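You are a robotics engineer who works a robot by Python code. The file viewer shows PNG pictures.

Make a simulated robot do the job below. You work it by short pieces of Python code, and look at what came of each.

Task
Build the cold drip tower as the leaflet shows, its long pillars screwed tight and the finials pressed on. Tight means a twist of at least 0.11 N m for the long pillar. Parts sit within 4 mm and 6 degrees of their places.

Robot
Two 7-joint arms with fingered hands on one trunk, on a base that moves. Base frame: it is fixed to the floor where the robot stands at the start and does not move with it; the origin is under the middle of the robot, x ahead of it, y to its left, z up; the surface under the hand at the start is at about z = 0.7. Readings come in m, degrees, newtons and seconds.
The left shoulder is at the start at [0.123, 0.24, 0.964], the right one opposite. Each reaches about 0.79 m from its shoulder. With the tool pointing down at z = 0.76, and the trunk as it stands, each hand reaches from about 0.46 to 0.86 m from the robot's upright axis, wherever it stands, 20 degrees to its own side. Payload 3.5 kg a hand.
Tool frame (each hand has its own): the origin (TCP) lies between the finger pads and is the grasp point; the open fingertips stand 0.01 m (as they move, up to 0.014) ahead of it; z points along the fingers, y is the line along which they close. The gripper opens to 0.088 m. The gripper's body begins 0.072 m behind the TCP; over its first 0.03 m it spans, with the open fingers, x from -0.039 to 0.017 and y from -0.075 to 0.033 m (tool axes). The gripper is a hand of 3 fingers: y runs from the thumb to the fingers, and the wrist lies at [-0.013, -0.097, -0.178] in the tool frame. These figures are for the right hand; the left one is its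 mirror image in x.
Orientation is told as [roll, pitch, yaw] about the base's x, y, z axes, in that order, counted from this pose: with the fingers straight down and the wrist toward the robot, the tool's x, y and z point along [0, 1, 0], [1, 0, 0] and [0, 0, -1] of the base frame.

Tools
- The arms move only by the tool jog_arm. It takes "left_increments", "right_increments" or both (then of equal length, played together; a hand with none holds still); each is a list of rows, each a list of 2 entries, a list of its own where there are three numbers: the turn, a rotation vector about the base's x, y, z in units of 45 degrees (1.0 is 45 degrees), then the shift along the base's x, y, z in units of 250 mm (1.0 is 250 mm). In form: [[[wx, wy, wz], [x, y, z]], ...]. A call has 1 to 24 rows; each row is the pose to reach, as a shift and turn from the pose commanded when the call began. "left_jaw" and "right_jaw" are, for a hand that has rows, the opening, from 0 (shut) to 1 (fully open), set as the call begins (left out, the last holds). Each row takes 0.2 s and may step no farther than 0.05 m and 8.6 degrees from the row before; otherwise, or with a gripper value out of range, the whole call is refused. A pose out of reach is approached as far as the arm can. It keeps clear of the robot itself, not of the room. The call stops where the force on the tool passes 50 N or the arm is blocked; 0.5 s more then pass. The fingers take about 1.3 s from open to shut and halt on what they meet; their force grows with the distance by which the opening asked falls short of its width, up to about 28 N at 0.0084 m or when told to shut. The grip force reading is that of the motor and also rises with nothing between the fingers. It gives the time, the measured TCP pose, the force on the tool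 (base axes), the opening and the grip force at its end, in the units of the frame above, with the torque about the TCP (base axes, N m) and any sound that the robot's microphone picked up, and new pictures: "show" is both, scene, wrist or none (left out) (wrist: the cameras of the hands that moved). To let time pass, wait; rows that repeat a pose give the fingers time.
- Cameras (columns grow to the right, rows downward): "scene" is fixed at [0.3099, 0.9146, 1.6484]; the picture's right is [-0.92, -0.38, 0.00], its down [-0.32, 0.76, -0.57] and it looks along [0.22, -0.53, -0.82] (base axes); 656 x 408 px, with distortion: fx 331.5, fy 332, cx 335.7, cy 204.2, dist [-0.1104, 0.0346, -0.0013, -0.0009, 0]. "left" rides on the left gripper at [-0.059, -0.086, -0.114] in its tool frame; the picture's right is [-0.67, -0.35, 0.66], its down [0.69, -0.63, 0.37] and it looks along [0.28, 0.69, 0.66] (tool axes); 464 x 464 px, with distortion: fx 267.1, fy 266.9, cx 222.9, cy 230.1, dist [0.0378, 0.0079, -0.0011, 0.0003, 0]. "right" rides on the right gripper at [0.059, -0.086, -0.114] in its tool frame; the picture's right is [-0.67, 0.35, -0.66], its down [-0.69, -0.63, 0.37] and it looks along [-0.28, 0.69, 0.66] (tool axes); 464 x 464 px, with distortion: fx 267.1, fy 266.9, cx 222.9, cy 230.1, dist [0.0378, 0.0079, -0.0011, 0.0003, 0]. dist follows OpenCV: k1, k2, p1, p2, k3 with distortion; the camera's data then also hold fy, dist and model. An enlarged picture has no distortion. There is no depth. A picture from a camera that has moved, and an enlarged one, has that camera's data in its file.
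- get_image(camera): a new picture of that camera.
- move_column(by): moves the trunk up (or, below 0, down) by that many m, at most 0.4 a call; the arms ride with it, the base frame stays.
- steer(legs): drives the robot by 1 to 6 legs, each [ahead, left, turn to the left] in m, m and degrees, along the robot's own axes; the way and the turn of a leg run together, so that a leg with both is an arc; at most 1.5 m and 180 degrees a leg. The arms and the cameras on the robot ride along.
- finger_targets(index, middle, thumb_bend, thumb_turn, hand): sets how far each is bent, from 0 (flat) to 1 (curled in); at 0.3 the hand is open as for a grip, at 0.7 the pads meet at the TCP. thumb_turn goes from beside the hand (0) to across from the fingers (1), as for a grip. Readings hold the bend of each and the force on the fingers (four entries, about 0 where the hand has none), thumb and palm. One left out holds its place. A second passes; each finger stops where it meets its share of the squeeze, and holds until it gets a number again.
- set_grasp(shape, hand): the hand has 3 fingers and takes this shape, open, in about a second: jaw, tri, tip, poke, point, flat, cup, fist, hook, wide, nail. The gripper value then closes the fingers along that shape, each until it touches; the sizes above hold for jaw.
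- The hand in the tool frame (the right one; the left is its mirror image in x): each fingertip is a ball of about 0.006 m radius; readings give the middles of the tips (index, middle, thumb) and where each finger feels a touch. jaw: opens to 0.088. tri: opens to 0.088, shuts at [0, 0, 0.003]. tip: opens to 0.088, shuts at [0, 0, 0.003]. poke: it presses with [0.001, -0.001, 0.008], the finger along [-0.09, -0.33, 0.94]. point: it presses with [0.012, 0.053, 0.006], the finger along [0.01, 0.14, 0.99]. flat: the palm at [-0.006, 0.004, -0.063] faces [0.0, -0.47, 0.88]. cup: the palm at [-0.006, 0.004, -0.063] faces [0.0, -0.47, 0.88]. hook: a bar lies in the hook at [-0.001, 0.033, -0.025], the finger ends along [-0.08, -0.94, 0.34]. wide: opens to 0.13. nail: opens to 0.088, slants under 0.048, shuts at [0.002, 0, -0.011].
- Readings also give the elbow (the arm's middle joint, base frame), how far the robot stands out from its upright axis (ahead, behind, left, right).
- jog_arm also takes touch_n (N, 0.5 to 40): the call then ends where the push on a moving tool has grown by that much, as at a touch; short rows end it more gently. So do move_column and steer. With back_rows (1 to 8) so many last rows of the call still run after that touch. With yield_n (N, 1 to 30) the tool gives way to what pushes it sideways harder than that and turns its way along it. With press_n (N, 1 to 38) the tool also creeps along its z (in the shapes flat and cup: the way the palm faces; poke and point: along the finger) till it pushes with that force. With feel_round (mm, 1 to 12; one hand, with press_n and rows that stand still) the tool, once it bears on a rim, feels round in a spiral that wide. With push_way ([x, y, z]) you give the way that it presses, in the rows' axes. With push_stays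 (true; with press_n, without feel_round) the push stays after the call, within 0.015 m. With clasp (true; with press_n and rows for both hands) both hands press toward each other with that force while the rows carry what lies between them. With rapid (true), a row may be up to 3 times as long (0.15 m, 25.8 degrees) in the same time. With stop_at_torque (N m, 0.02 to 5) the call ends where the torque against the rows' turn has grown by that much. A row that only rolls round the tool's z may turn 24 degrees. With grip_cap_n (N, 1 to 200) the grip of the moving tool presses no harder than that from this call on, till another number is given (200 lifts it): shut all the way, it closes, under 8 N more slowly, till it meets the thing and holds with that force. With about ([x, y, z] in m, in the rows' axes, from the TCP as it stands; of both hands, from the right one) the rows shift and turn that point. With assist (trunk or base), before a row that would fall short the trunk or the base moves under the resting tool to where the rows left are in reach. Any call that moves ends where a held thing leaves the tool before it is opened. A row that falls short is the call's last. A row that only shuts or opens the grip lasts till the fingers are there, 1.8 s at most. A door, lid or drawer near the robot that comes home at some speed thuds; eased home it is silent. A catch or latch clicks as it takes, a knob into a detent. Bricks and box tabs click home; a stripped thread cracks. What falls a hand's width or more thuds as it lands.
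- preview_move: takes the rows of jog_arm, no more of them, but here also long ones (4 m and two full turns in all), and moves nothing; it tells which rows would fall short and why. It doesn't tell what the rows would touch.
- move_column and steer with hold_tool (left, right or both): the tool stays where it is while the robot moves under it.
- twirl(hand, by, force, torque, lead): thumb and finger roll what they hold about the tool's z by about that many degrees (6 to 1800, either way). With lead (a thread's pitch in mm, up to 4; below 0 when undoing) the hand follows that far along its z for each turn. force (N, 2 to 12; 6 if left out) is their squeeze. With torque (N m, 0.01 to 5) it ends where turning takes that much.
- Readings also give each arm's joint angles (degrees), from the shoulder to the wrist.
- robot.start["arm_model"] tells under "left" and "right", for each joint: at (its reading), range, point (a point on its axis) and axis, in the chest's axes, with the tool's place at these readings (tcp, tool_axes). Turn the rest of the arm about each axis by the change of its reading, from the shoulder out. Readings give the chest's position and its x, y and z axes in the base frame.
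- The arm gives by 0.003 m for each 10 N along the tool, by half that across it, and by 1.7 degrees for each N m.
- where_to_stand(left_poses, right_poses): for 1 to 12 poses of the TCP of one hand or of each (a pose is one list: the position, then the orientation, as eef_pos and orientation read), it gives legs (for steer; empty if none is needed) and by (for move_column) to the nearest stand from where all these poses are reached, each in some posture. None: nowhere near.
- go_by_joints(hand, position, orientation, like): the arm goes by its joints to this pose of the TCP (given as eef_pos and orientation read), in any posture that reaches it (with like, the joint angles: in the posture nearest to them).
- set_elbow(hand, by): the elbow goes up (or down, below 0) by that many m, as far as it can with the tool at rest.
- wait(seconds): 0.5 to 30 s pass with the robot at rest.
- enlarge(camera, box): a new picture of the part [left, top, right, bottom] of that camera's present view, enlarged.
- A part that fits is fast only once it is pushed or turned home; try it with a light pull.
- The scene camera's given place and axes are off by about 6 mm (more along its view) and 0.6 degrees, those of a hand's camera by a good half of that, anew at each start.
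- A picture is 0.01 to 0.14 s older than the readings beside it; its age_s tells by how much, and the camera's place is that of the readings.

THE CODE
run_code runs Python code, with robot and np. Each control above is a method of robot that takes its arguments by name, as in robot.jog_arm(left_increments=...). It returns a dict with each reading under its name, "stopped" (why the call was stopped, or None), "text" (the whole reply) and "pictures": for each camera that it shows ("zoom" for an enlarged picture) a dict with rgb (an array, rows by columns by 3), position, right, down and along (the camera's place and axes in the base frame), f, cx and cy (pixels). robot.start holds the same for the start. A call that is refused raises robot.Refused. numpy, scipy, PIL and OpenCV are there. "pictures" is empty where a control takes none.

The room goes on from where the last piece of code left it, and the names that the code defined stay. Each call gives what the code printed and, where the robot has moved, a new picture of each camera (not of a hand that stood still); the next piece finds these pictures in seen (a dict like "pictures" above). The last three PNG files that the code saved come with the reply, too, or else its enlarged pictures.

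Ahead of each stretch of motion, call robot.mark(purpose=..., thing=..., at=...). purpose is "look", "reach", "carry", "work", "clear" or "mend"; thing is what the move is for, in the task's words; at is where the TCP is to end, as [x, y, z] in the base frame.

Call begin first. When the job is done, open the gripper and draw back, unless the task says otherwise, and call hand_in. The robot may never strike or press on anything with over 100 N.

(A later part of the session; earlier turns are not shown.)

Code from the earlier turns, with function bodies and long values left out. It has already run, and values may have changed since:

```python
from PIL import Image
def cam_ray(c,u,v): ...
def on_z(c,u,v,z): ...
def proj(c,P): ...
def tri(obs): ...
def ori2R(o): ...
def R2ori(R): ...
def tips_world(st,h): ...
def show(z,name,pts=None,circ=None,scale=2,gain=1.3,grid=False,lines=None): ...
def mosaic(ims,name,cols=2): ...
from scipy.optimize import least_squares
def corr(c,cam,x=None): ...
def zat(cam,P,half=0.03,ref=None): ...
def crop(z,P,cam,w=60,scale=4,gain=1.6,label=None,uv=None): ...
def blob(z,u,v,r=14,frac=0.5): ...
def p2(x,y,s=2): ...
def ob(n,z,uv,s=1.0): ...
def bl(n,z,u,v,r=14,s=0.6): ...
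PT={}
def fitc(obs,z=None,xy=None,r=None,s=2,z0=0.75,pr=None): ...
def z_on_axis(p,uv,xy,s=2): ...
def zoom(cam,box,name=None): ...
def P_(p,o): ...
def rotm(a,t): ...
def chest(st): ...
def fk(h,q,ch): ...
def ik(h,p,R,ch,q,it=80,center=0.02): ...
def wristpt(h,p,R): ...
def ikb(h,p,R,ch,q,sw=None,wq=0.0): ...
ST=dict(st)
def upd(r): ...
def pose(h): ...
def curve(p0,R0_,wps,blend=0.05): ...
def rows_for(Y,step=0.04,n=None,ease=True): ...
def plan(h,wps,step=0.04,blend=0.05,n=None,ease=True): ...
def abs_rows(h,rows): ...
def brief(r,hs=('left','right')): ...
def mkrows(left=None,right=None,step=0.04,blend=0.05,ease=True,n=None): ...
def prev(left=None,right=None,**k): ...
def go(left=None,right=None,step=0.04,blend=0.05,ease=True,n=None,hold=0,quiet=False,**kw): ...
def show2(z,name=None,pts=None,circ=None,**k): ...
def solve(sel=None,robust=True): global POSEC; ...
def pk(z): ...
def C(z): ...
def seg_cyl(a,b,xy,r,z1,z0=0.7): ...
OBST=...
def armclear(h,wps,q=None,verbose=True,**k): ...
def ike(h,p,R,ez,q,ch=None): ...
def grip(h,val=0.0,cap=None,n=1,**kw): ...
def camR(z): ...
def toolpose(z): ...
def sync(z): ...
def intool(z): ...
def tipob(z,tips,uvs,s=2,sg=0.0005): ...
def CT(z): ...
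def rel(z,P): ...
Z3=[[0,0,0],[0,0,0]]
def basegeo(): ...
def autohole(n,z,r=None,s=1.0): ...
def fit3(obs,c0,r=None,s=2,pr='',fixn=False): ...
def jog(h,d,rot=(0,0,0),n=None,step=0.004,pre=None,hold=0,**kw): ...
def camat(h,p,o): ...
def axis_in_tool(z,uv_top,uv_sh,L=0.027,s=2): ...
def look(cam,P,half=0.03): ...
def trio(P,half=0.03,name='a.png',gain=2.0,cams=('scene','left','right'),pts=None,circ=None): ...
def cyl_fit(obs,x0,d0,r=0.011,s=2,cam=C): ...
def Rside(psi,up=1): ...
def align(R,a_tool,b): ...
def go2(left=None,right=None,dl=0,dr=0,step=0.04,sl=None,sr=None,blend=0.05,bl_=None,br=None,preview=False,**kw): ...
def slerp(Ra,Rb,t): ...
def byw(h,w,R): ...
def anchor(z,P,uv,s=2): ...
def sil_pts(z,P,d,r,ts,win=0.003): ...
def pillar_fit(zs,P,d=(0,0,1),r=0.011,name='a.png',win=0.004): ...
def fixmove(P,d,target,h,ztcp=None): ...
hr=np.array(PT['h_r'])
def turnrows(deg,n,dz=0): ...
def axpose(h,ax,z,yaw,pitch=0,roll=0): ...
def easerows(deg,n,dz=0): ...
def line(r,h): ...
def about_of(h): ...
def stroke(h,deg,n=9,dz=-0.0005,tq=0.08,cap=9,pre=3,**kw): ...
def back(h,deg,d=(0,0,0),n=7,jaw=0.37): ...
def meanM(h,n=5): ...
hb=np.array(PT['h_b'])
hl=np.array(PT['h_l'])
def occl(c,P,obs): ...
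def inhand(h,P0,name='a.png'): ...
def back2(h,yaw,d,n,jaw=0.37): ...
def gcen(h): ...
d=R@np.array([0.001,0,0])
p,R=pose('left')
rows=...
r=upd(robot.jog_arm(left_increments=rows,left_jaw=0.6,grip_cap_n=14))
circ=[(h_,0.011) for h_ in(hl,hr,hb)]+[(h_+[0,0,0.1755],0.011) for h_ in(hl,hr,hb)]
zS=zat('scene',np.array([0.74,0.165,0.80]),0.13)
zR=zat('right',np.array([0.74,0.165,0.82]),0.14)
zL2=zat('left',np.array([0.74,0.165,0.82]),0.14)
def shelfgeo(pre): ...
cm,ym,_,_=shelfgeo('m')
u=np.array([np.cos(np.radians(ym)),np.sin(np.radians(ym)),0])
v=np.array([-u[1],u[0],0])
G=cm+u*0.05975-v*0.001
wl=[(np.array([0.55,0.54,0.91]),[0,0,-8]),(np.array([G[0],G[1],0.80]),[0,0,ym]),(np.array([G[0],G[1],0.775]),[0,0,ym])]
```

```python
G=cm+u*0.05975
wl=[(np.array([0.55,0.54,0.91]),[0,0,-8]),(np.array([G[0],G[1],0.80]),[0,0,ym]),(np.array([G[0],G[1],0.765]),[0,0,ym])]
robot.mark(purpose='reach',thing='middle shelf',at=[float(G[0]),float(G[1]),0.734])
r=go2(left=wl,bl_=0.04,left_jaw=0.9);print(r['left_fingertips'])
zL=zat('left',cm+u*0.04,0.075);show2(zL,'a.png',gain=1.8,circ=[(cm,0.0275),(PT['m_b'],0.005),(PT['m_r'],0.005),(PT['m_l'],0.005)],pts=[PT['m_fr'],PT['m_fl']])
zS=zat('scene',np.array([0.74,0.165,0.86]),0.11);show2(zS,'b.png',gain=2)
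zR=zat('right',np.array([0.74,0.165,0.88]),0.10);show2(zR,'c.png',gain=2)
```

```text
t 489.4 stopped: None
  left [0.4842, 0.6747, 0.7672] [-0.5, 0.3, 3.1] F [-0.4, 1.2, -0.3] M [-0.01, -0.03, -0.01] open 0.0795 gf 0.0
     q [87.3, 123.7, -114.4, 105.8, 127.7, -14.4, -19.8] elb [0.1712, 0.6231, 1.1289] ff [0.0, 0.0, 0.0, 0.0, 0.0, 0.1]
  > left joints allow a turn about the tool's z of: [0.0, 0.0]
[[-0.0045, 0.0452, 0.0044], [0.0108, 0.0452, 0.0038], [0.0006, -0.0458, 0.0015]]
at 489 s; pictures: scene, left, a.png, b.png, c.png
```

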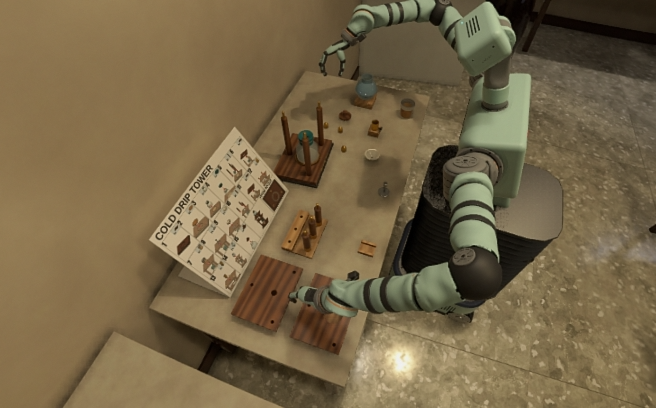

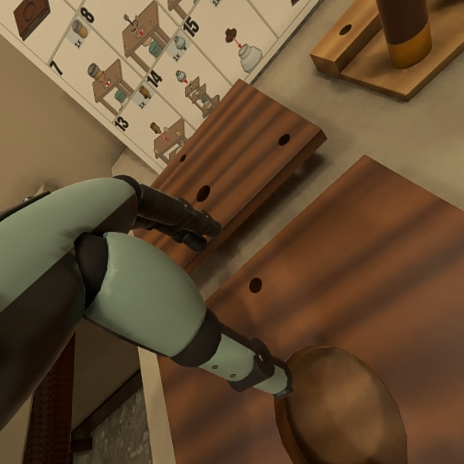

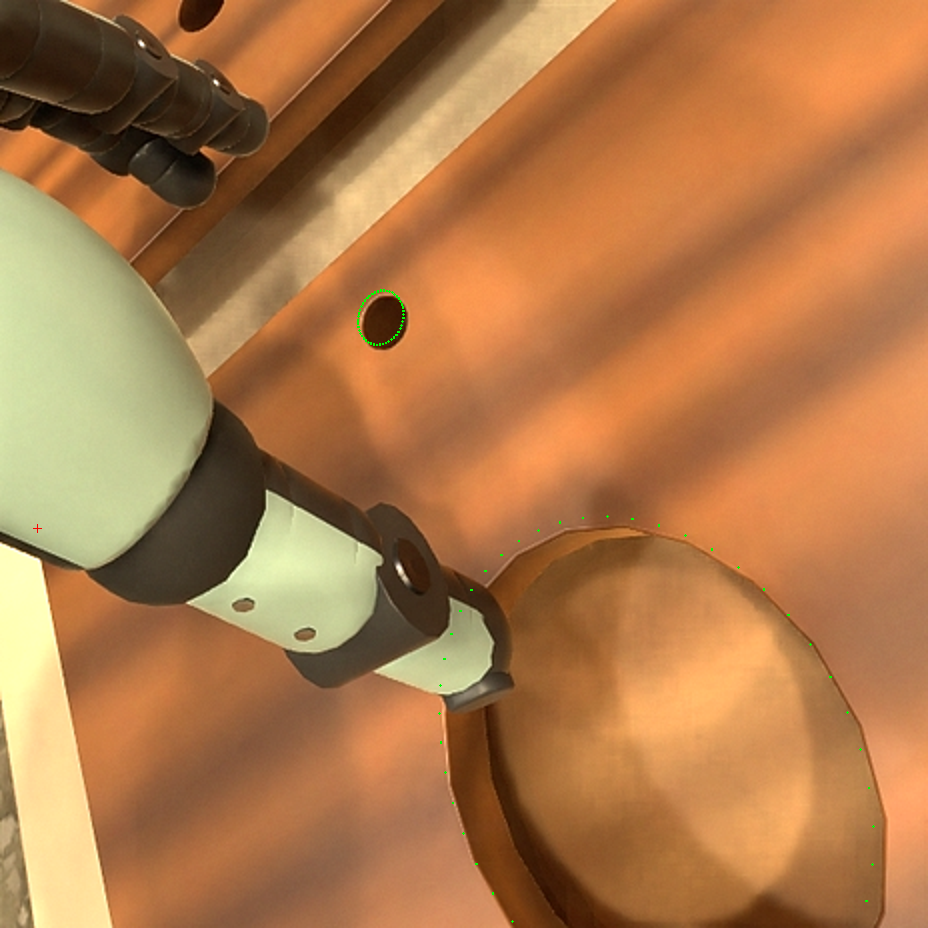

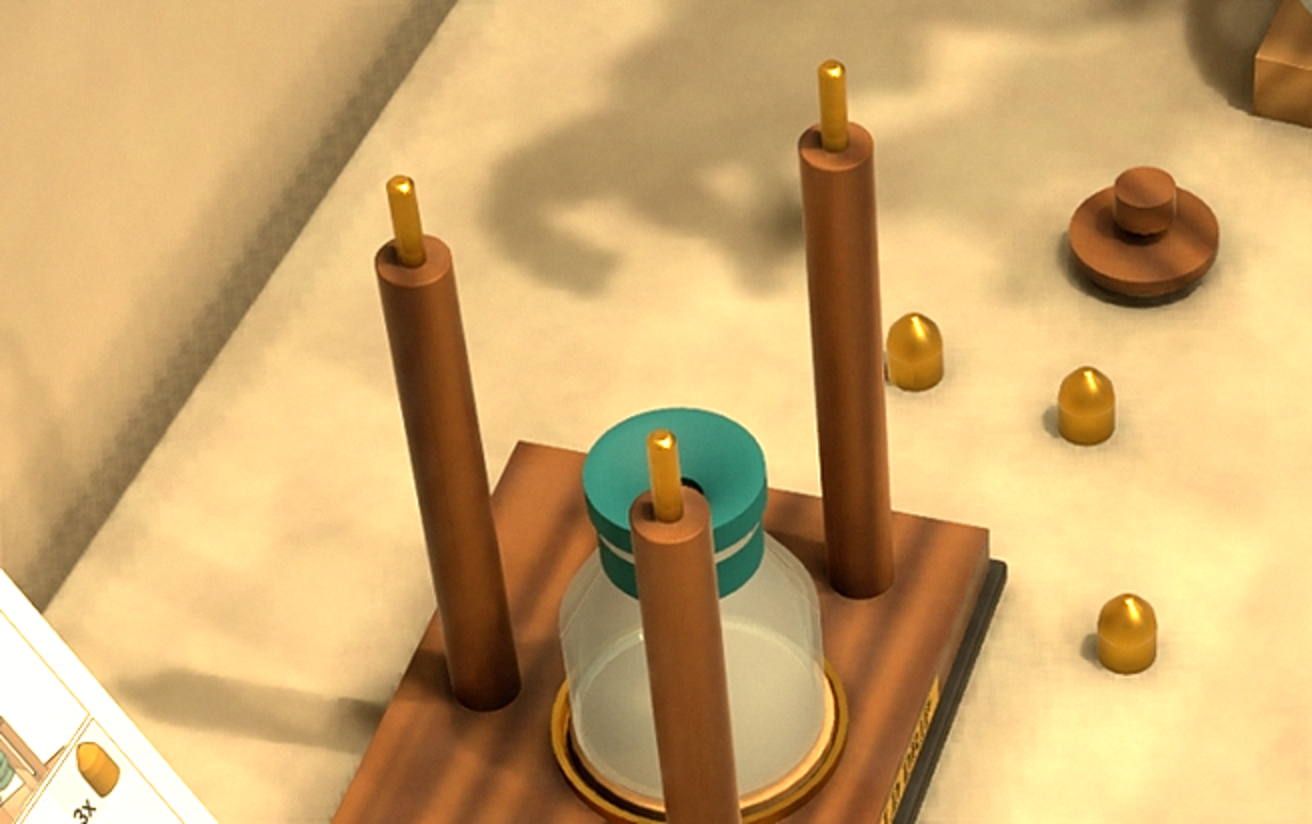

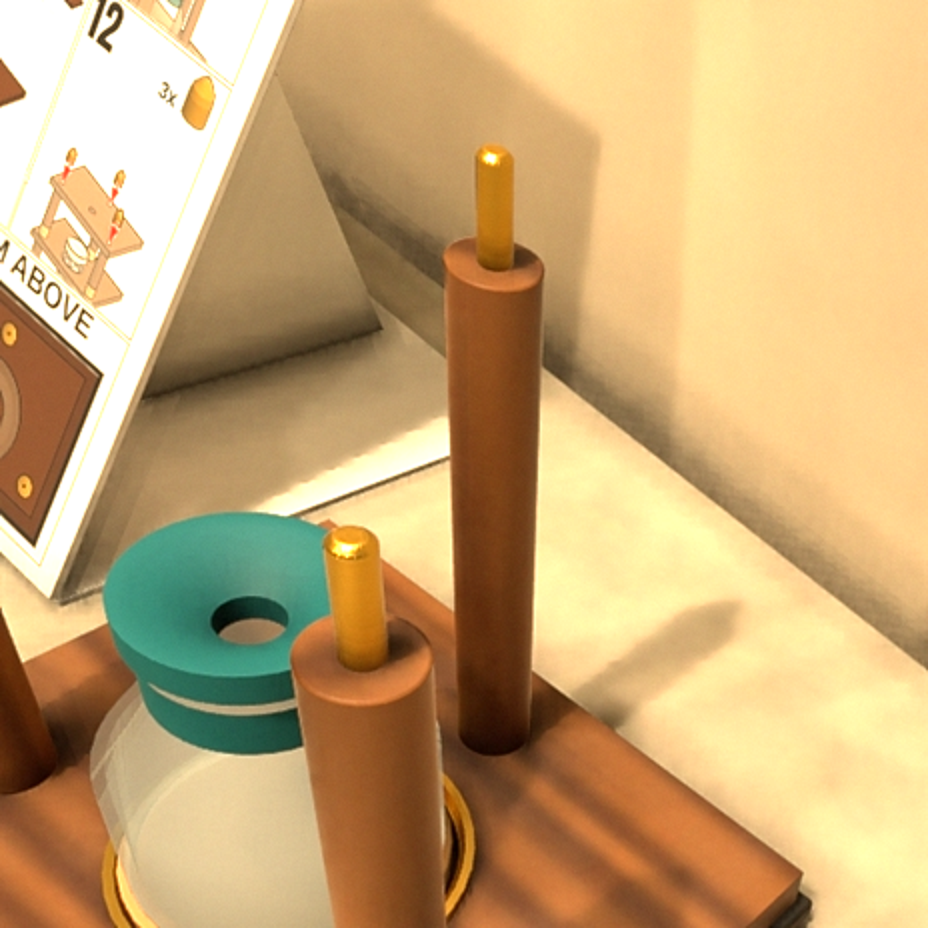

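```python
LOC={'r':np.array([-0.030,-0.0781]),'l':np.array([-0.030,0.0781]),'b':np.array([0.0722,0.0])}
def at(x,k,z): 
    c,s=np.cos(np.radians(x[2])),np.sin(np.radians(x[2]));l=LOC[k] if isinstance(k,str) else np.array(k)
    return np.array([x[0]+c*l[0]-s*l[1],x[1]+s*l[0]+c*l[1],z])
sS={'b':(400,180),'r':(831,64),'l':(661,434)};shS={'b':(414,261),'r':(836,146),'l':(670,516)}
sR={'b':(494,151),'r':(351,534)};shR={'b':(494,264),'r':(362,661)}
def f(x):
    o=[]
    for z_,a,b in((zS,sS,shS),(zR,sR,shR)):
        w=1 if z_ is zS else 0.4
        for k in a:
            o+=list(w*(proj(C(z_),at(x,k,x[3]))[0]-p2(*a[k])));o+=list(w*(proj(C(z_),at(x,k,x[4]))[0]-p2(*b[k])))
    return o
s=least_squares(f,[0.74,0.165,8,0.934,0.905],x_scale=[.001,.001,1,.001,.001]);print(s.x,np.round(s.fun,1))
BP=s.x.copy()
for k in 'rlb': print(k,at(BP,k,0.73),on_z(C(zS),*p2(*sS[k]),0.934),on_z(C(zS),*p2(*shS[k]),0.9055))
# shelf
xb=on_z(C(zL),*p2(384,322),0.7367)
xc=fitc([(zL,[(487,585),(530,545),(575,529),(630,527),(695,542),(760,585),(815,645),(860,725),(885,820),(883,905),(443,720),(449,790),(478,865)])],z=0.7367,pr='hole')
print(rel(zL,xb),rel(zL,xc[:3]),np.linalg.norm(xb[:2]-xc[:2]))
e=[on_z(C(zL),*p2(*q),0.7367) for q in((215,374),(618,2))];print([rel(zL,q) for q in e])
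```

```text
[0.7375 0.1653 7.4649 0.9337 0.9046] [-0.6 -0.1 -0.5  0.3 -0.4 -0.3 -0.5 -0.2 -0.  -0.   0.1 -0.8 -0.3 -0.4 -0.2  0.6 -1.2  1.4 -0.6  0.8]
r [0.7179 0.084  0.73  ] [0.7174 0.0846 0.934 ] [0.7171 0.0851 0.9055]
l [0.6976 0.2389 0.73  ] [0.6974 0.2392 0.934 ] [0.6969 0.2403 0.9055]
b [0.8091 0.1747 0.73  ] [0.8085 0.175  0.934 ] [0.8083 0.1753 0.9055]
hole [0.421  0.6724 0.7367 0.0277] rms mm 0.17
[0.0003 0.0112 0.0304] [ 0.0003 -0.0614  0.0307] 0.07252751440789001
[array([0.0385, 0.0283, 0.03  ]), array([-0.0678,  0.0284,  0.031 ])]
at 489 s; pictures: none, as the robot has not moved
```

```python
p,R=pose('left');d=R@np.array([0.0003,-0.0027,0.033]);print(d)
r=jog('left',d,rot=[0.5,-0.3,0],n=6,pre=0.5,touch_n=4)
if not r['stopped']:
    r=grip('left',0.0,18,n=4);print(r['left_touch'],r['left_mean force'])
zL=zat('left',cm+u*0.04,0.075);show2(zL,'a.png',gain=1.8)
```

```text
[-0.0029 -0.0001 -0.033 ]
t 491.2 stopped: None
  left [0.481, 0.6759, 0.7333] [0.1, 0.0, 3.1] F [0.0, 0.3, 0.3] M [0.02, 0.03, -0.02] open 0.0795 gf 0.0
     q [93.8, 119.9, -126.1, 103.8, 132.6, -7.4, -29.6] elb [0.1885, 0.625, 1.1179] ff [0.1, 0.1, 0.0, 0.0, 0.1, 0.1]
  > left joints allow a turn about the tool's z of: [0.0, 0.0]
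t 493.1 stopped: None
  left [0.4805, 0.6761, 0.7332] [0.1, 0.1, 3.1] F [-0.2, 0.0, 0.0] M [-0.03, 0.03, 0.02] open 0.0586 gf 17.6
     q [93.7, 119.9, -126.0, 103.8, 132.5, -7.4, -29.5] elb [0.1885, 0.625, 1.1179] ff [9.9, 5.7, 0.1, 0.1, 16.2, 0.0]
  > left joints allow a turn about the tool's z of: [0.0, 0.0]
   tips [[-0.0054, 0.0345, 0.004], [0.0092, 0.0354, 0.0031], [0.0002, -0.0362, 0.0035]]
[[-0.005, 0.0309, 0.0044], [0.0085, 0.0314, 0.0032], [0.0003, -0.0322, 0.0024]] [-0.09, 0.07, 0.03]
at 493 s; pictures: scene, left, a.png
```

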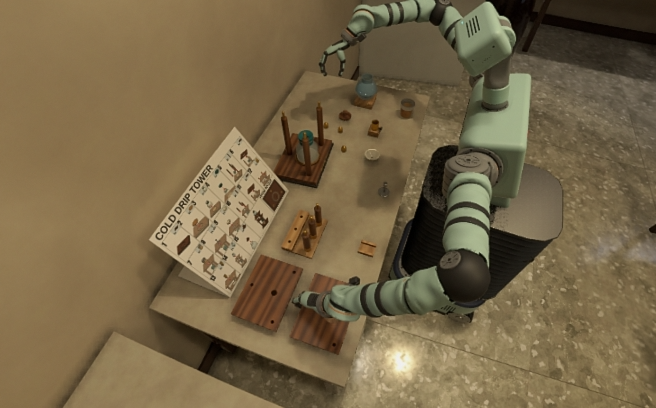

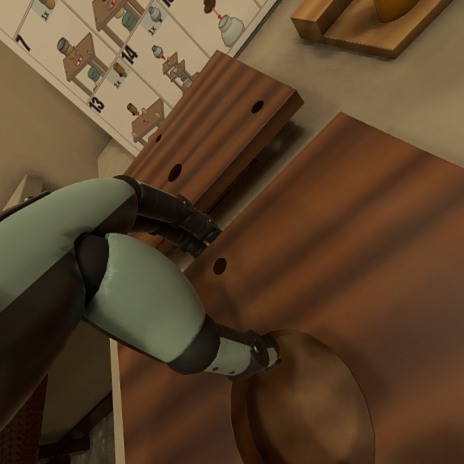

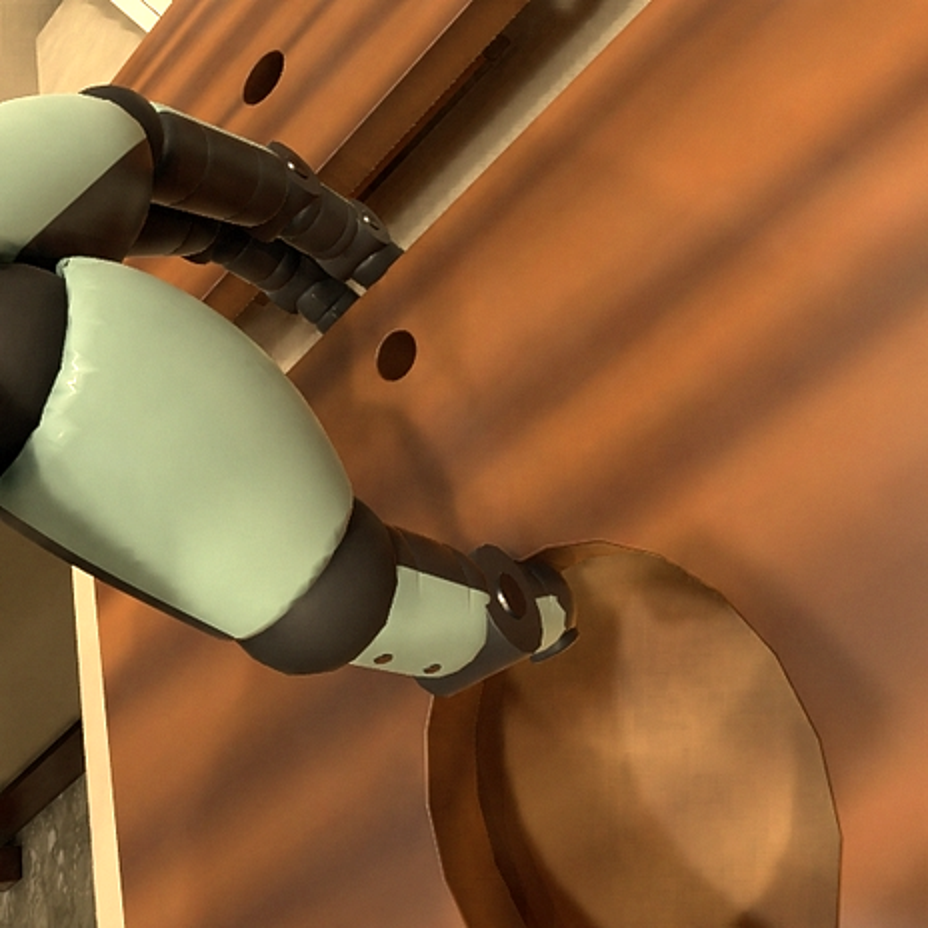

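```python
robot.mark(purpose='carry',thing='middle shelf',at=[0.796,0.173,0.913])
im0=robot.get_image(camera='left')['pictures']['left']
p,R=pose('left')
r=go(left=[(p+[0,0,0.05],None)],step=0.012)
print(r['left_fingertips'],r['left_touch'])
im1=robot.get_image(camera='left')['pictures']['left']
a=Image.fromarray(im0['rgb']).resize((928,928));b=Image.fromarray(im1['rgb']).resize((928,928))
Image.blend(a,b,0.5).point(lambda v:min(255,v*1.8)).save('a.png')
```

```text
t 494.9 stopped: None
  left [0.481, 0.6758, 0.7839] [0.1, -0.1, 3.1] F [0.0, -0.6, -2.0] M [-0.01, -0.05, 0.01] open 0.0577 gf 18.1
     q [84.7, 126.1, -109.8, 107.6, 125.3, -16.3, -16.4] elb [0.1591, 0.6156, 1.1393] ff [10.6, 6.4, 0.1, 0.1, 17.1, 0.0]
  > left joints allow a turn about the tool's z of: [40.0, 0.0]
[[-0.0054, 0.0345, 0.004], [0.0092, 0.0354, 0.0031], [0.0002, -0.0362, 0.0035]] [[-0.0054, 0.0306, 0.0045], [0.0083, 0.0311, 0.0027], [0.0005, -0.032, 0.0027]]
at 495 s; pictures: scene, left, a.png
```

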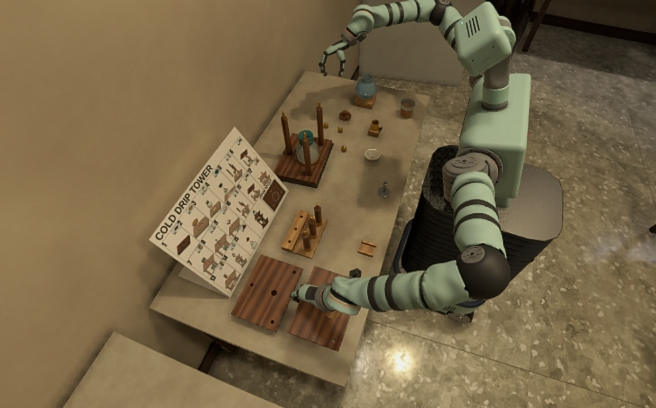

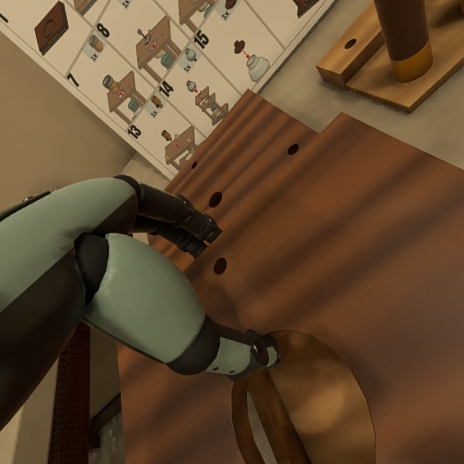

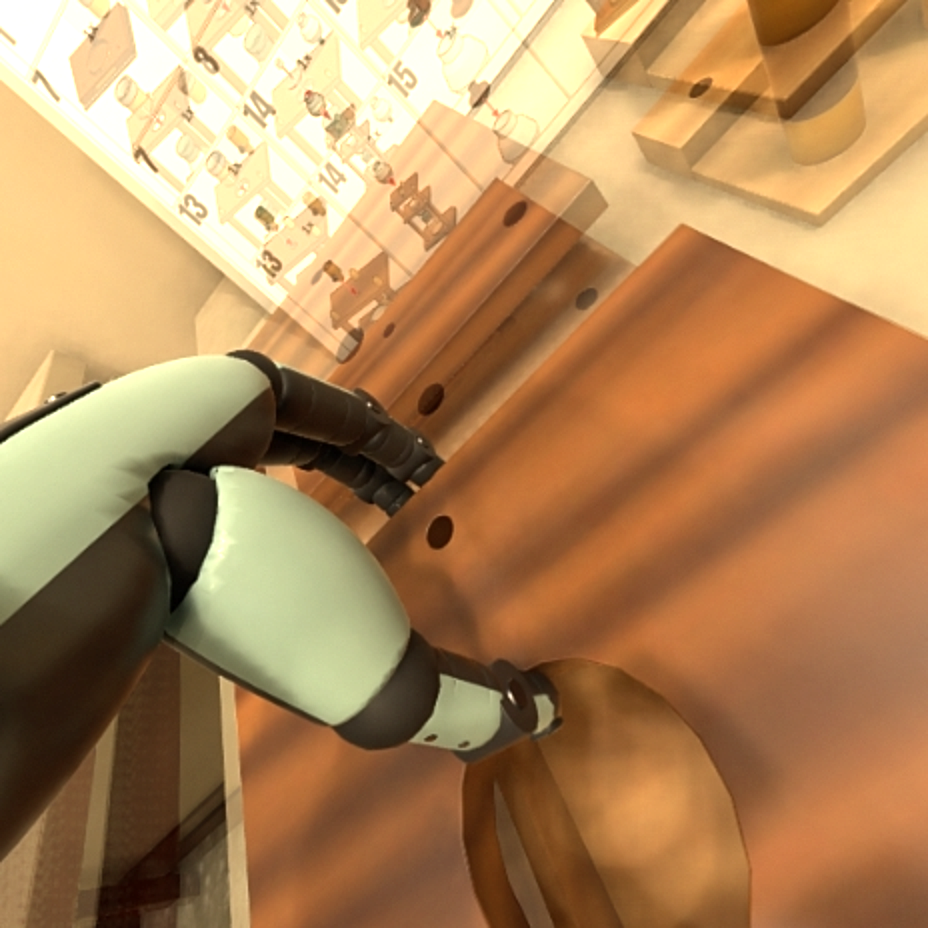

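```python
ct=CT(zL)
def ontool(z,uv,zt):
    c=CT(z);d=cam_ray(c,*p2(*uv))[0];return c['position']+d*(zt-c['position'][2])/d[2]
zt=-0.0028
b=ontool(zL,(396.5,355),zt);e1=ontool(zL,(287,373),zt);e2=ontool(zL,(652,1),zt)
pts=np.array([ontool(zL,q,zt) for q in[(545,548),(600,541),(660,553),(725,597),(780,660),(820,740),(841,835),(430,705),(425,780),(440,860)]])
s=least_squares(lambda x:np.hypot(pts[:,0]-x[0],pts[:,1]-x[1])-x[2],[0,-.06,.0277]);print(b,s.x,np.linalg.norm(b[:2]-s.x[:2]),e1,e2)
cT=np.array([s.x[0],s.x[1],zt]);dyaw=np.degrees(np.arctan2(b[0]-cT[0],b[1]-cT[1]));print('dyaw',dyaw,np.degrees(np.arctan2(-(e1[1]-e2[1]),e1[0]-e2[0])))
yawT=BP[2]-0.0;Rt=ori2R([0,0,yawT]);T=at(BP,'b',0)-Rt@b;T[2]=0.951;print(T)
p,R=pose('left')
wl=[(np.array([p[0]+0.01,p[1]-0.005,0.87]),[0,0,3]),(np.array([0.58,0.49,0.965]),[0,0,4]),(np.array([T[0]-0.01,T[1]+0.02,0.972]),[0,0,yawT]),(T,[0,0,yawT])]
armclear('left',wl,blend=0.04);go2(left=wl,bl_=0.04,sl=0.035,preview=True)
```

```text
[-0.0005  0.0145 -0.0028] [-0.0005 -0.0583  0.0278] 0.072786447175792 [ 0.0251  0.0323 -0.0028] [-0.0773  0.0324 -0.0028]
dyaw -0.0413926914107439 0.054915306145932534
[0.7946 0.1734 0.951 ]
left end q [108.  38. -68.  67.  90. -96.  90.] elbow [0.504 0.382 1.082] err 0.0 close: {}
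22 every row is in reach
left fingertips at the last pose, as now bent (base frame): [[0.828, 0.173, 0.947], [0.827, 0.187, 0.948], [0.759, 0.169, 0.947]]
at 495 s; pictures: scene
```

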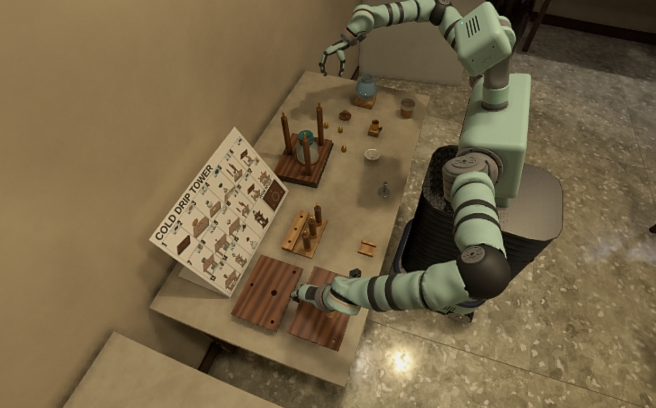

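```python
r=go2(left=wl,bl_=0.04,sl=0.035);print(r['left_fingertips'])
S={k:at(BP,k,0.934) for k in 'rlb'}
zs=trio(np.array([0.74,0.165,0.94]),0.11,pts=[S[k] for k in 'rlb']+[S[k]+[0,0,0.020] for k in 'rlb'])
```

```text
t 500.4 stopped: None
  left [0.7944, 0.1731, 0.9489] [0.1, -0.2, 7.7] F [0.3, -1.0, -1.4] M [0.0, -0.09, 0.04] open 0.0575 gf 18.0
     q [106.5, 38.1, -64.4, 69.5, 89.1, -99.6, 91.8] elb [0.5049, 0.3872, 1.0783] ff [10.5, 6.8, 0.0, 0.0, 17.5, 0.1]
  > left joints allow a turn about the tool's z of: [80.0, -50.0]
[[-0.004, 0.0336, 0.0039], [0.0091, 0.0342, 0.0031], [0.0002, -0.0362, 0.0035]]
Traceback (most recent call last):
  File "code153", line 3, in <module>
    zs=trio(np.array([0.74,0.165,0.94]),0.11,pts=[S[k] for k in 'rlb']+[S[k]+[0,0,0.020] for k in 'rlb'])
  File "code78", line 8, in trio
    zs={c:zat(c,P,half) for c in cams}
          ~~~^^^^^^^^^^
  File "code10", line 20, in zat
    z=zoom(cam,[round(u-hw),round(v-hp),round(u+hw),round(v+hp)]);z['cam']=cam
  File "code17", line 4, in zoom
    z=robot.enlarge(camera=cam,box=[int(b) for b in box])['pictures']['zoom'];z['cam']=cam
      ~~~~~~~~~~~~~^^^^^^^^^^^^^^^^^^^^^^^^^^^^^^^^^^^^^^
Refused: -76 is not a number from 0 to 464
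at 500 s; pictures: scene, left, 596_zoom.png
```

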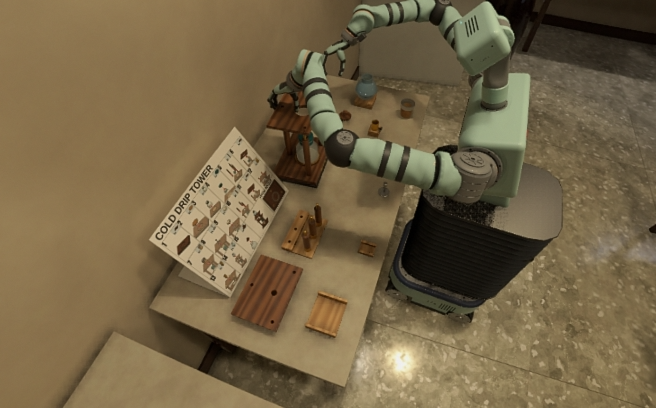

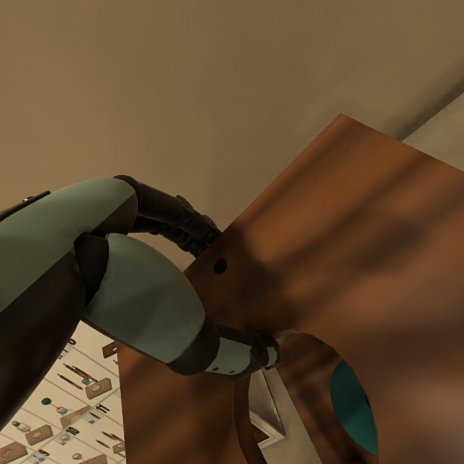

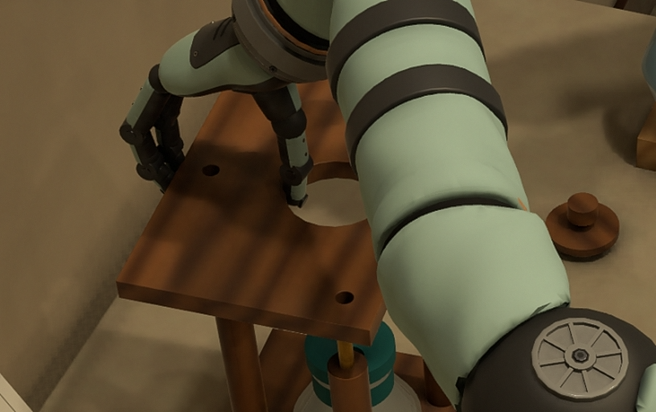

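```python
pts=[S[k]+[0,0,dz] for k in 'rlb' for dz in(0,0.0195)]
zS=zat('scene',np.array([0.75,0.2,0.93]),0.09);show2(zS,'a.png',gain=2.2,pts=pts)
zR=zat('right',np.array([0.75,0.13,0.93]),0.085);show2(zR,'b.png',gain=2.2,pts=pts)
```

```text
at 500 s; pictures: a.png, b.png
```

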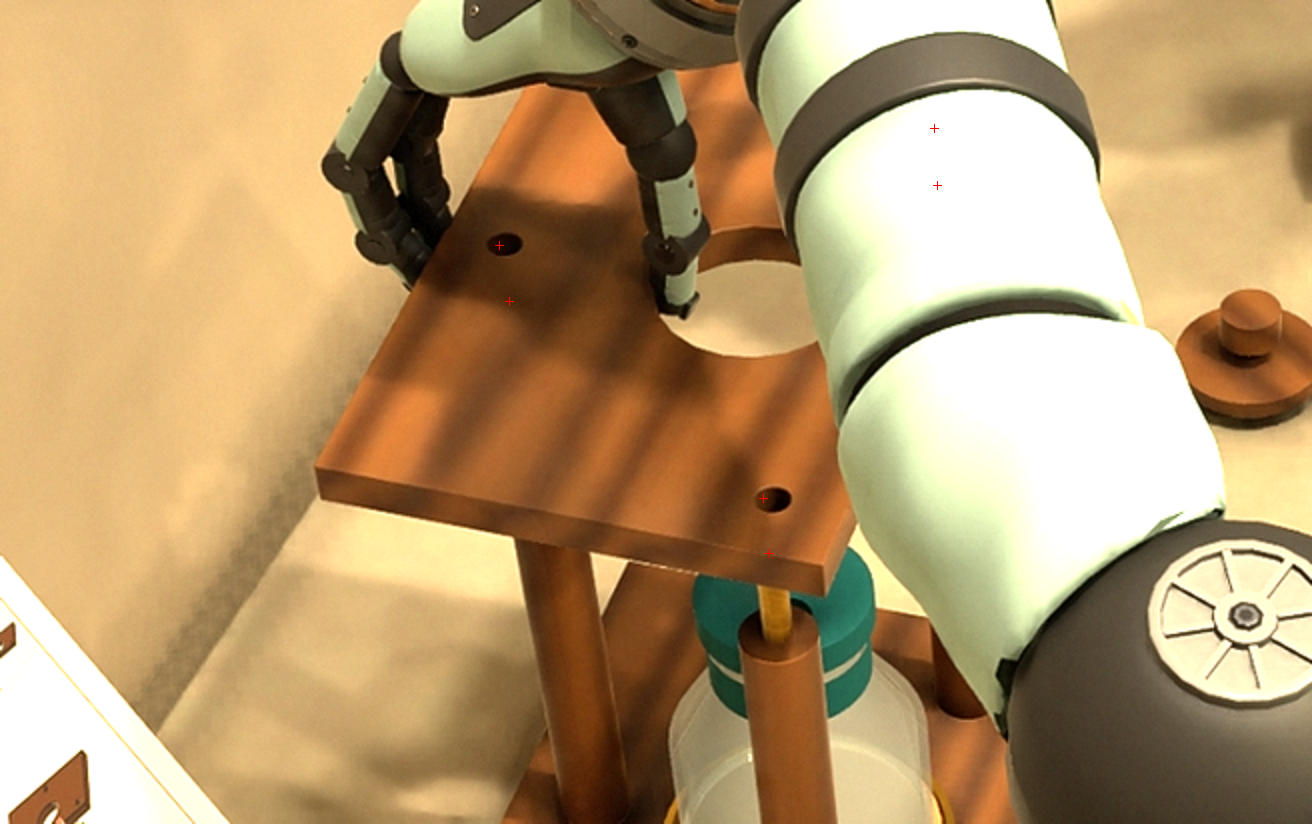

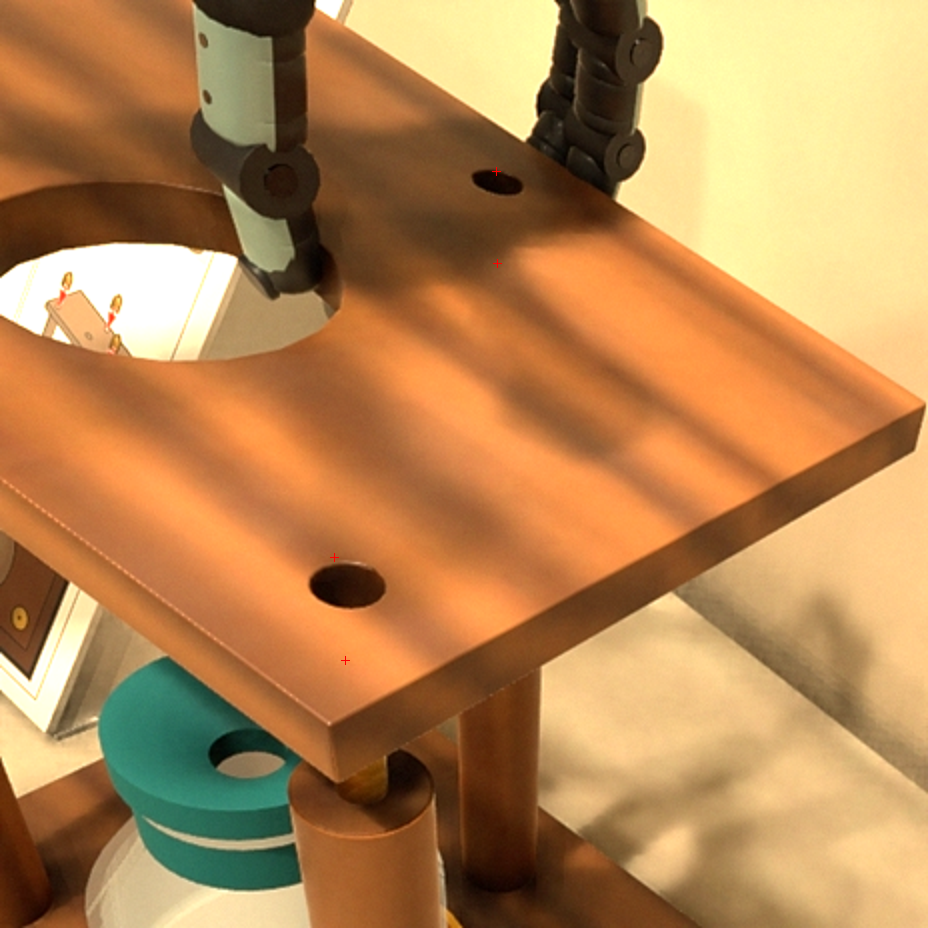

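```python
loc=lambda P:np.array([(P-cm)@u,(P-cm)@v])
for k in('m_fl','m_fr','m_nl','m_nr','m_b','m_l','m_r'): print(k,loc(PT[k]).round(4))
SL={'b':[0.0722,0],'r':[-0.030,-0.0781],'l':[-0.030,0.0781],'fl':[0.0903,0.0978],'fr':[0.0903,-0.0978],'nl':[-0.050,0.0978],'nr':[-0.050,-0.0978],'c':[0,0]}
def spt(x,k):
    R=ori2R([x[3],x[4],x[5]])@ori2R([0,0,0]).T
    return x[:3]+R@np.array([*SL[k],0])
def shelf_fit(obs,x0):
    def f(x):
        o=[]
        for z_,d_,w in obs:
            for k in d_: o+=list(w*(proj(C(z_),spt(x,k))[0]-p2(*d_[k])))
        return o
    s=least_squares(f,x0,x_scale=[.001]*3+[1]*3);print('shelf',s.x.round(4),'res',np.round(s.fun,1));return s.x
print('scene l',proj(C(zS),at(BP,'l',0.9046))[0]*2+.5,'right r',proj(C(zR),at(BP,'r',0.9046))[0]*2+.5,proj(C(zR),at(BP,'b',0.730))[0]*2+.5)
print(anchor(zR,at(BP,'r',0.9046),(362.5,793)))
X=shelf_fit([(zS,{'b':(504.5,244),'l':(772.5,499.5),'fl':(315,465),'nl':(825,568)},1),(zR,{'b':(498,182),'r':(347,584),'fr':(925,405),'nr':(331,725)},0.5)],np.array([BP[0],BP[1],0.953,0,0,BP[2]]))
for k in 'rlb': print(k,((spt(X,k)-S[k])*1000).round(1))
```

```text
m_fl [0.0902 0.0974]
m_fr [ 0.0896 -0.0982]
m_nl [-0.0504  0.0978]
m_nr [-0.0498 -0.0985]
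m_b [ 0.0722 -0.    ]
m_l [-0.0301  0.0782]
m_r [-0.0301 -0.0781]
scene l [779.1019 634.6802] right r [360.8651 790.0865] [499.4884 865.876 ]
[0.     0.0004 0.0003]
shelf [ 0.7367  0.1634  0.9515  0.3488 -1.1375  8.0428] res [-0.   0.4  0.3  0.3 -0.6  1.2 -0.3 -1.5  0.  -0.3  0.2  0.7  1.7 -1.3 -1.1  0.8]
r [ 0.1 -2.1 16.4]
l [-1.5 -2.3 17.4]
b [-0.9 -1.2 18.9]
at 500 s; pictures: none, as the robot has not moved
```

```python
p,R=pose('left');ab=list(map(float,R@cT))
r=jog('left',[0.0008,0.0018,-0.038],[-0.3,0.9,-0.5],step=0.0025,pre=0.15,touch_n=4,about=ab)
zS=zat('scene',np.array([0.75,0.2,0.91]),0.09);show2(zS,'a.png',gain=2.2)
zR=zat('right',np.array([0.75,0.13,0.91]),0.085);show2(zR,'b.png',gain=2.2)
```

```text
t 504.3 stopped: stopped in row 16 (left hand): the force on the tool changed by as much as was asked; the commanded pose now lies on the row's line, as far along as the tool got
  left [0.7946, 0.1755, 0.9159] [0.0, 0.6, 6.8] F [1.2, -0.1, -0.2] M [0.02, -0.05, 0.05] open 0.0575 gf 17.9
     q [102.8, 37.8, -64.8, 70.3, 86.1, -96.1, 90.6] elb [0.5029, 0.3893, 1.0543] ff [11.0, 6.4, 0.0, 0.0, 17.2, 0.0]
  > left joints allow a turn about the tool's z of: [80.0, -50.0]
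  > stopped in row 16 (left hand): the force on the tool changed by as much as was asked; the commanded pose now lies on the row's line, as far along as the tool got
at 504 s; pictures: scene, left, a.png, b.png
```

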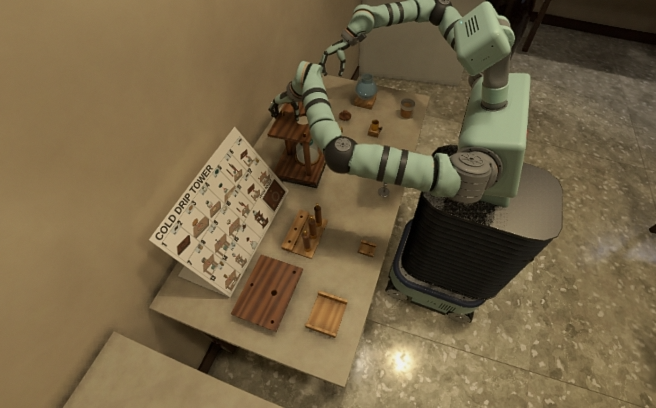

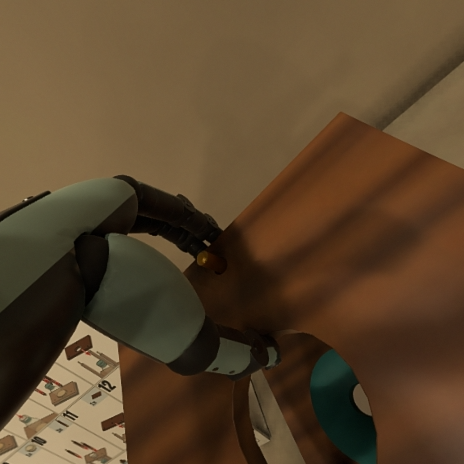

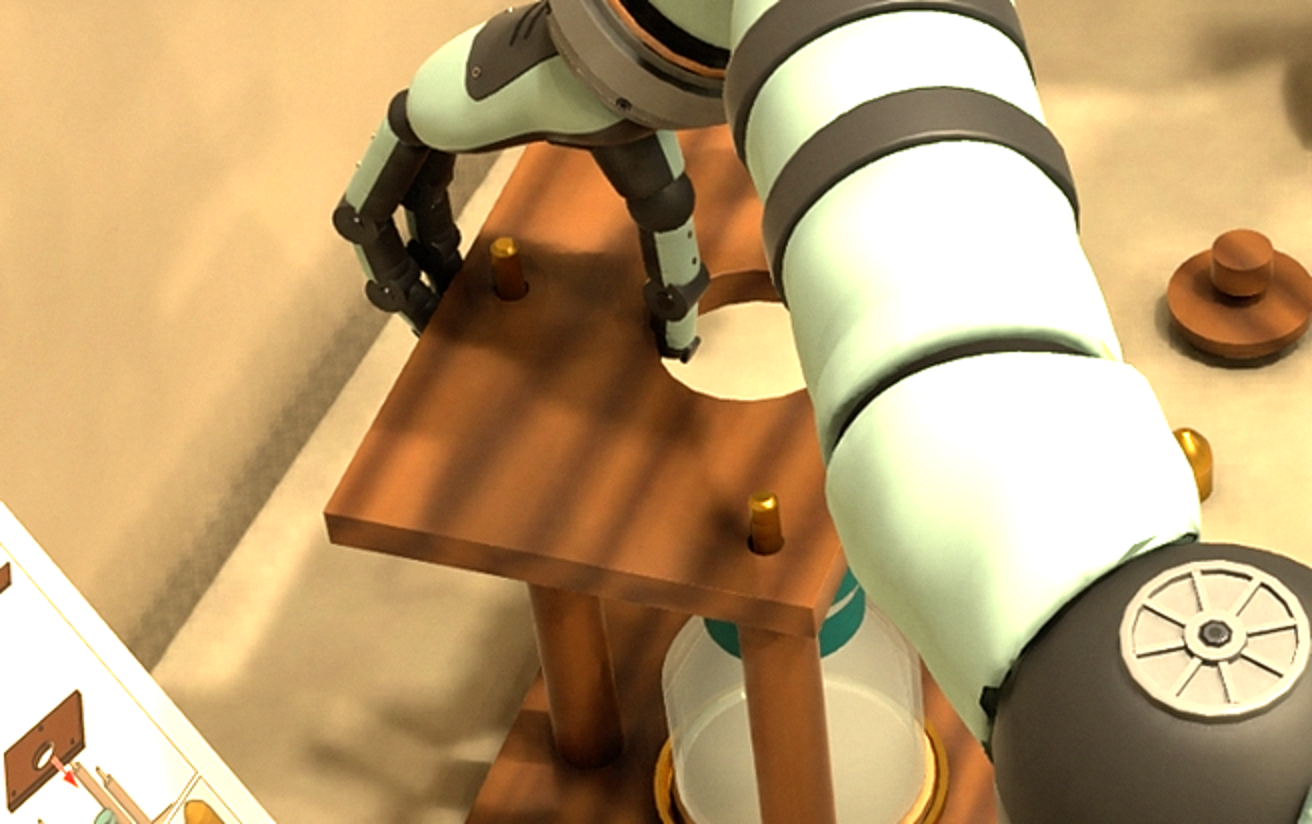

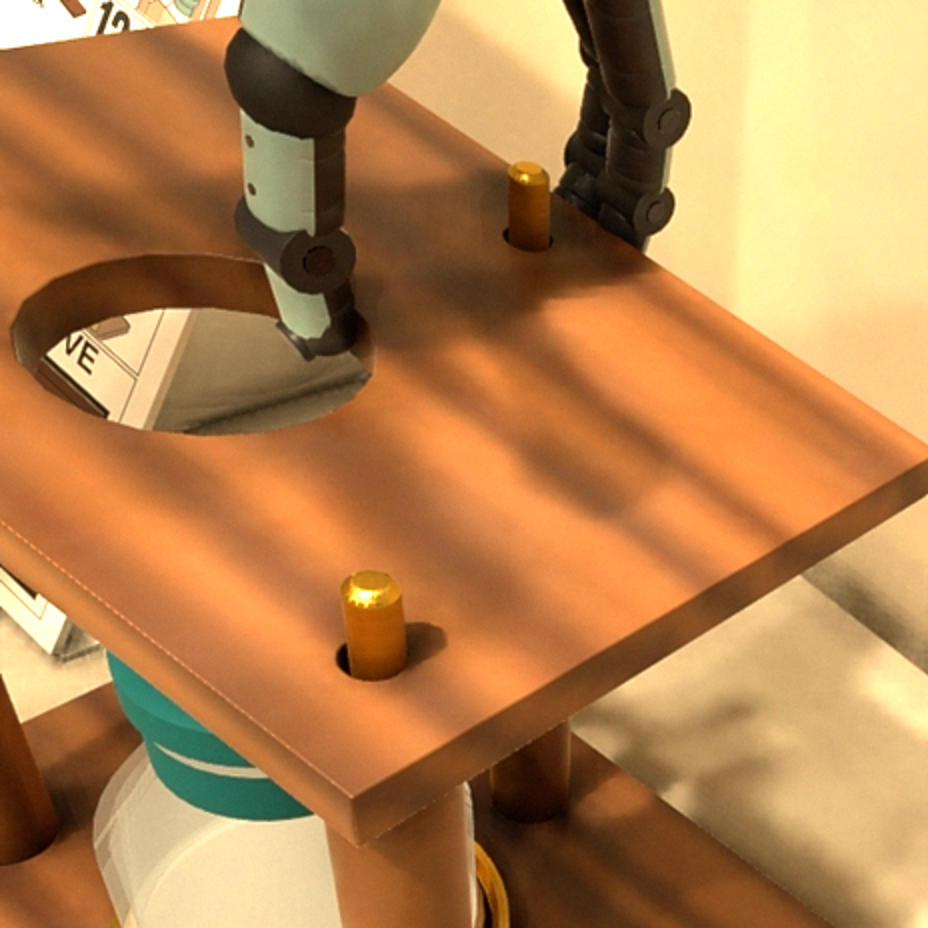

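```python
gl=np.array([0.4635,-0.2408])
OBST['shelf']=((0.755,0.167),0.10,0.918);OBST['P3']=(at(BP,'l',0)[:2],0.011,0.934)
q0=np.radians(ST['right_joint angles']);ch=chest(ST)
for o in ([0,0,-30],[0,0,-15],[0,0,0],[0,0,10],[0,0,20],[0,0,30],[0,0,45],[0,0,60],[0,0,-60]):
    wr=[(np.array([0.58,-0.17,0.93]),[8,0,(18+o[2])/2]),(np.array([gl[0],gl[1],0.83]),o),(np.array([gl[0],gl[1],0.761]),o)]
    print(o);q=armclear('right',wr,blend=0.04)
    print('   ',robot.preview_move(right_increments=plan('right',wr,0.04,0.04))['text'].split('\n')[0][:200])
```

```text
[0, 0, -30]
right end q [ 128.  100. -146.  143. -163.   73.  -86.] elbow [ 0.296 -0.41   1.131] err 17.8 close: {}
    right hand would fall short: row 10, 11, 12, 13 (row 10: joint 1, 4 at its end (1 is at the shoulder); short by 0.032 m and 4.0 degrees; another posture of the arm reaches the last pose; with assist t
[0, 0, -15]
right end q [ 127.  113. -146.  143. -163.   58. -105.] elbow [ 0.233 -0.427  1.109] err 15.3 close: {}
    right hand would fall short: row 10, 11, 12, 13 (row 10: joint 1, 4 at its end (1 is at the shoulder); short by 0.023 m and 2.0 degrees; another posture of the arm reaches the last pose; with assist t
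[0, 0, 0]
right end q [ 125.  119. -146.  143. -163.   46. -118.] elbow [ 0.201 -0.43   1.098] err 8.4 close: {}
    every row is in reach
[0, 0, 10]
right end q [ 124.  121. -146.  143. -162.   40. -126.] elbow [ 0.19  -0.43   1.095] err 2.2 close: {}
    every row is in reach
[0, 0, 20]
right end q [ 125.  123. -146.  141. -148.   33. -144.] elbow [ 0.179 -0.43   1.09 ] err 0.0 close: {}
    every row is in reach
[0, 0, 30]
right end q [  53.  118.  -76.  139. -142.   15. -137.] elbow [ 0.217 -0.42   1.139] err 0.0 close: {}
    right hand would fall short: row 9 (row 9: joint 7 at its end (1 is at the shoulder); short by 0.012 m and 1.0 degrees; another posture of the arm reaches the last pose; with assist the robot looks fo
[0, 0, 45]
right end q [  -3.  127.  -25.  131. -133.   -7. -137.] elbow [ 0.264 -0.389  1.179] err 0.0 close: {}
    right hand would fall short: row 5, 6, 7, 8, 9, 10, 11, 12, 13 (row 5: joint 7 at its end (1 is at the shoulder); short by 0.022 m and 4.0 degrees; another posture of the arm reaches the last pose; wi
[0, 0, 60]
right end q [ -12.  129.  -17.  125. -157.  -21. -117.] elbow [ 0.28  -0.381  1.181] err 0.0 close: {}
    right hand would fall short: row 3, 4, 5, 6, 7, 8, 9, 10, 11, 12, 13 (row 3: joint 7 at its end (1 is at the shoulder); short by 0.019 m and 3.0 degrees; another posture of the arm reaches the last po
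[0, 0, -60]
right end q [ 127.   78. -146.  143. -158.   92.  -50.] elbow [ 0.392 -0.35   1.152] err 10.5 close: {}
    right hand would fall short: row 11, 12, 13, 14, 15, 16 (row 11: joint 3, 4 at its end (1 is at the shoulder); short by 0.024 m and 5.0 degrees; another posture of the arm reaches the last pose; with
at 504 s; pictures: scene
```

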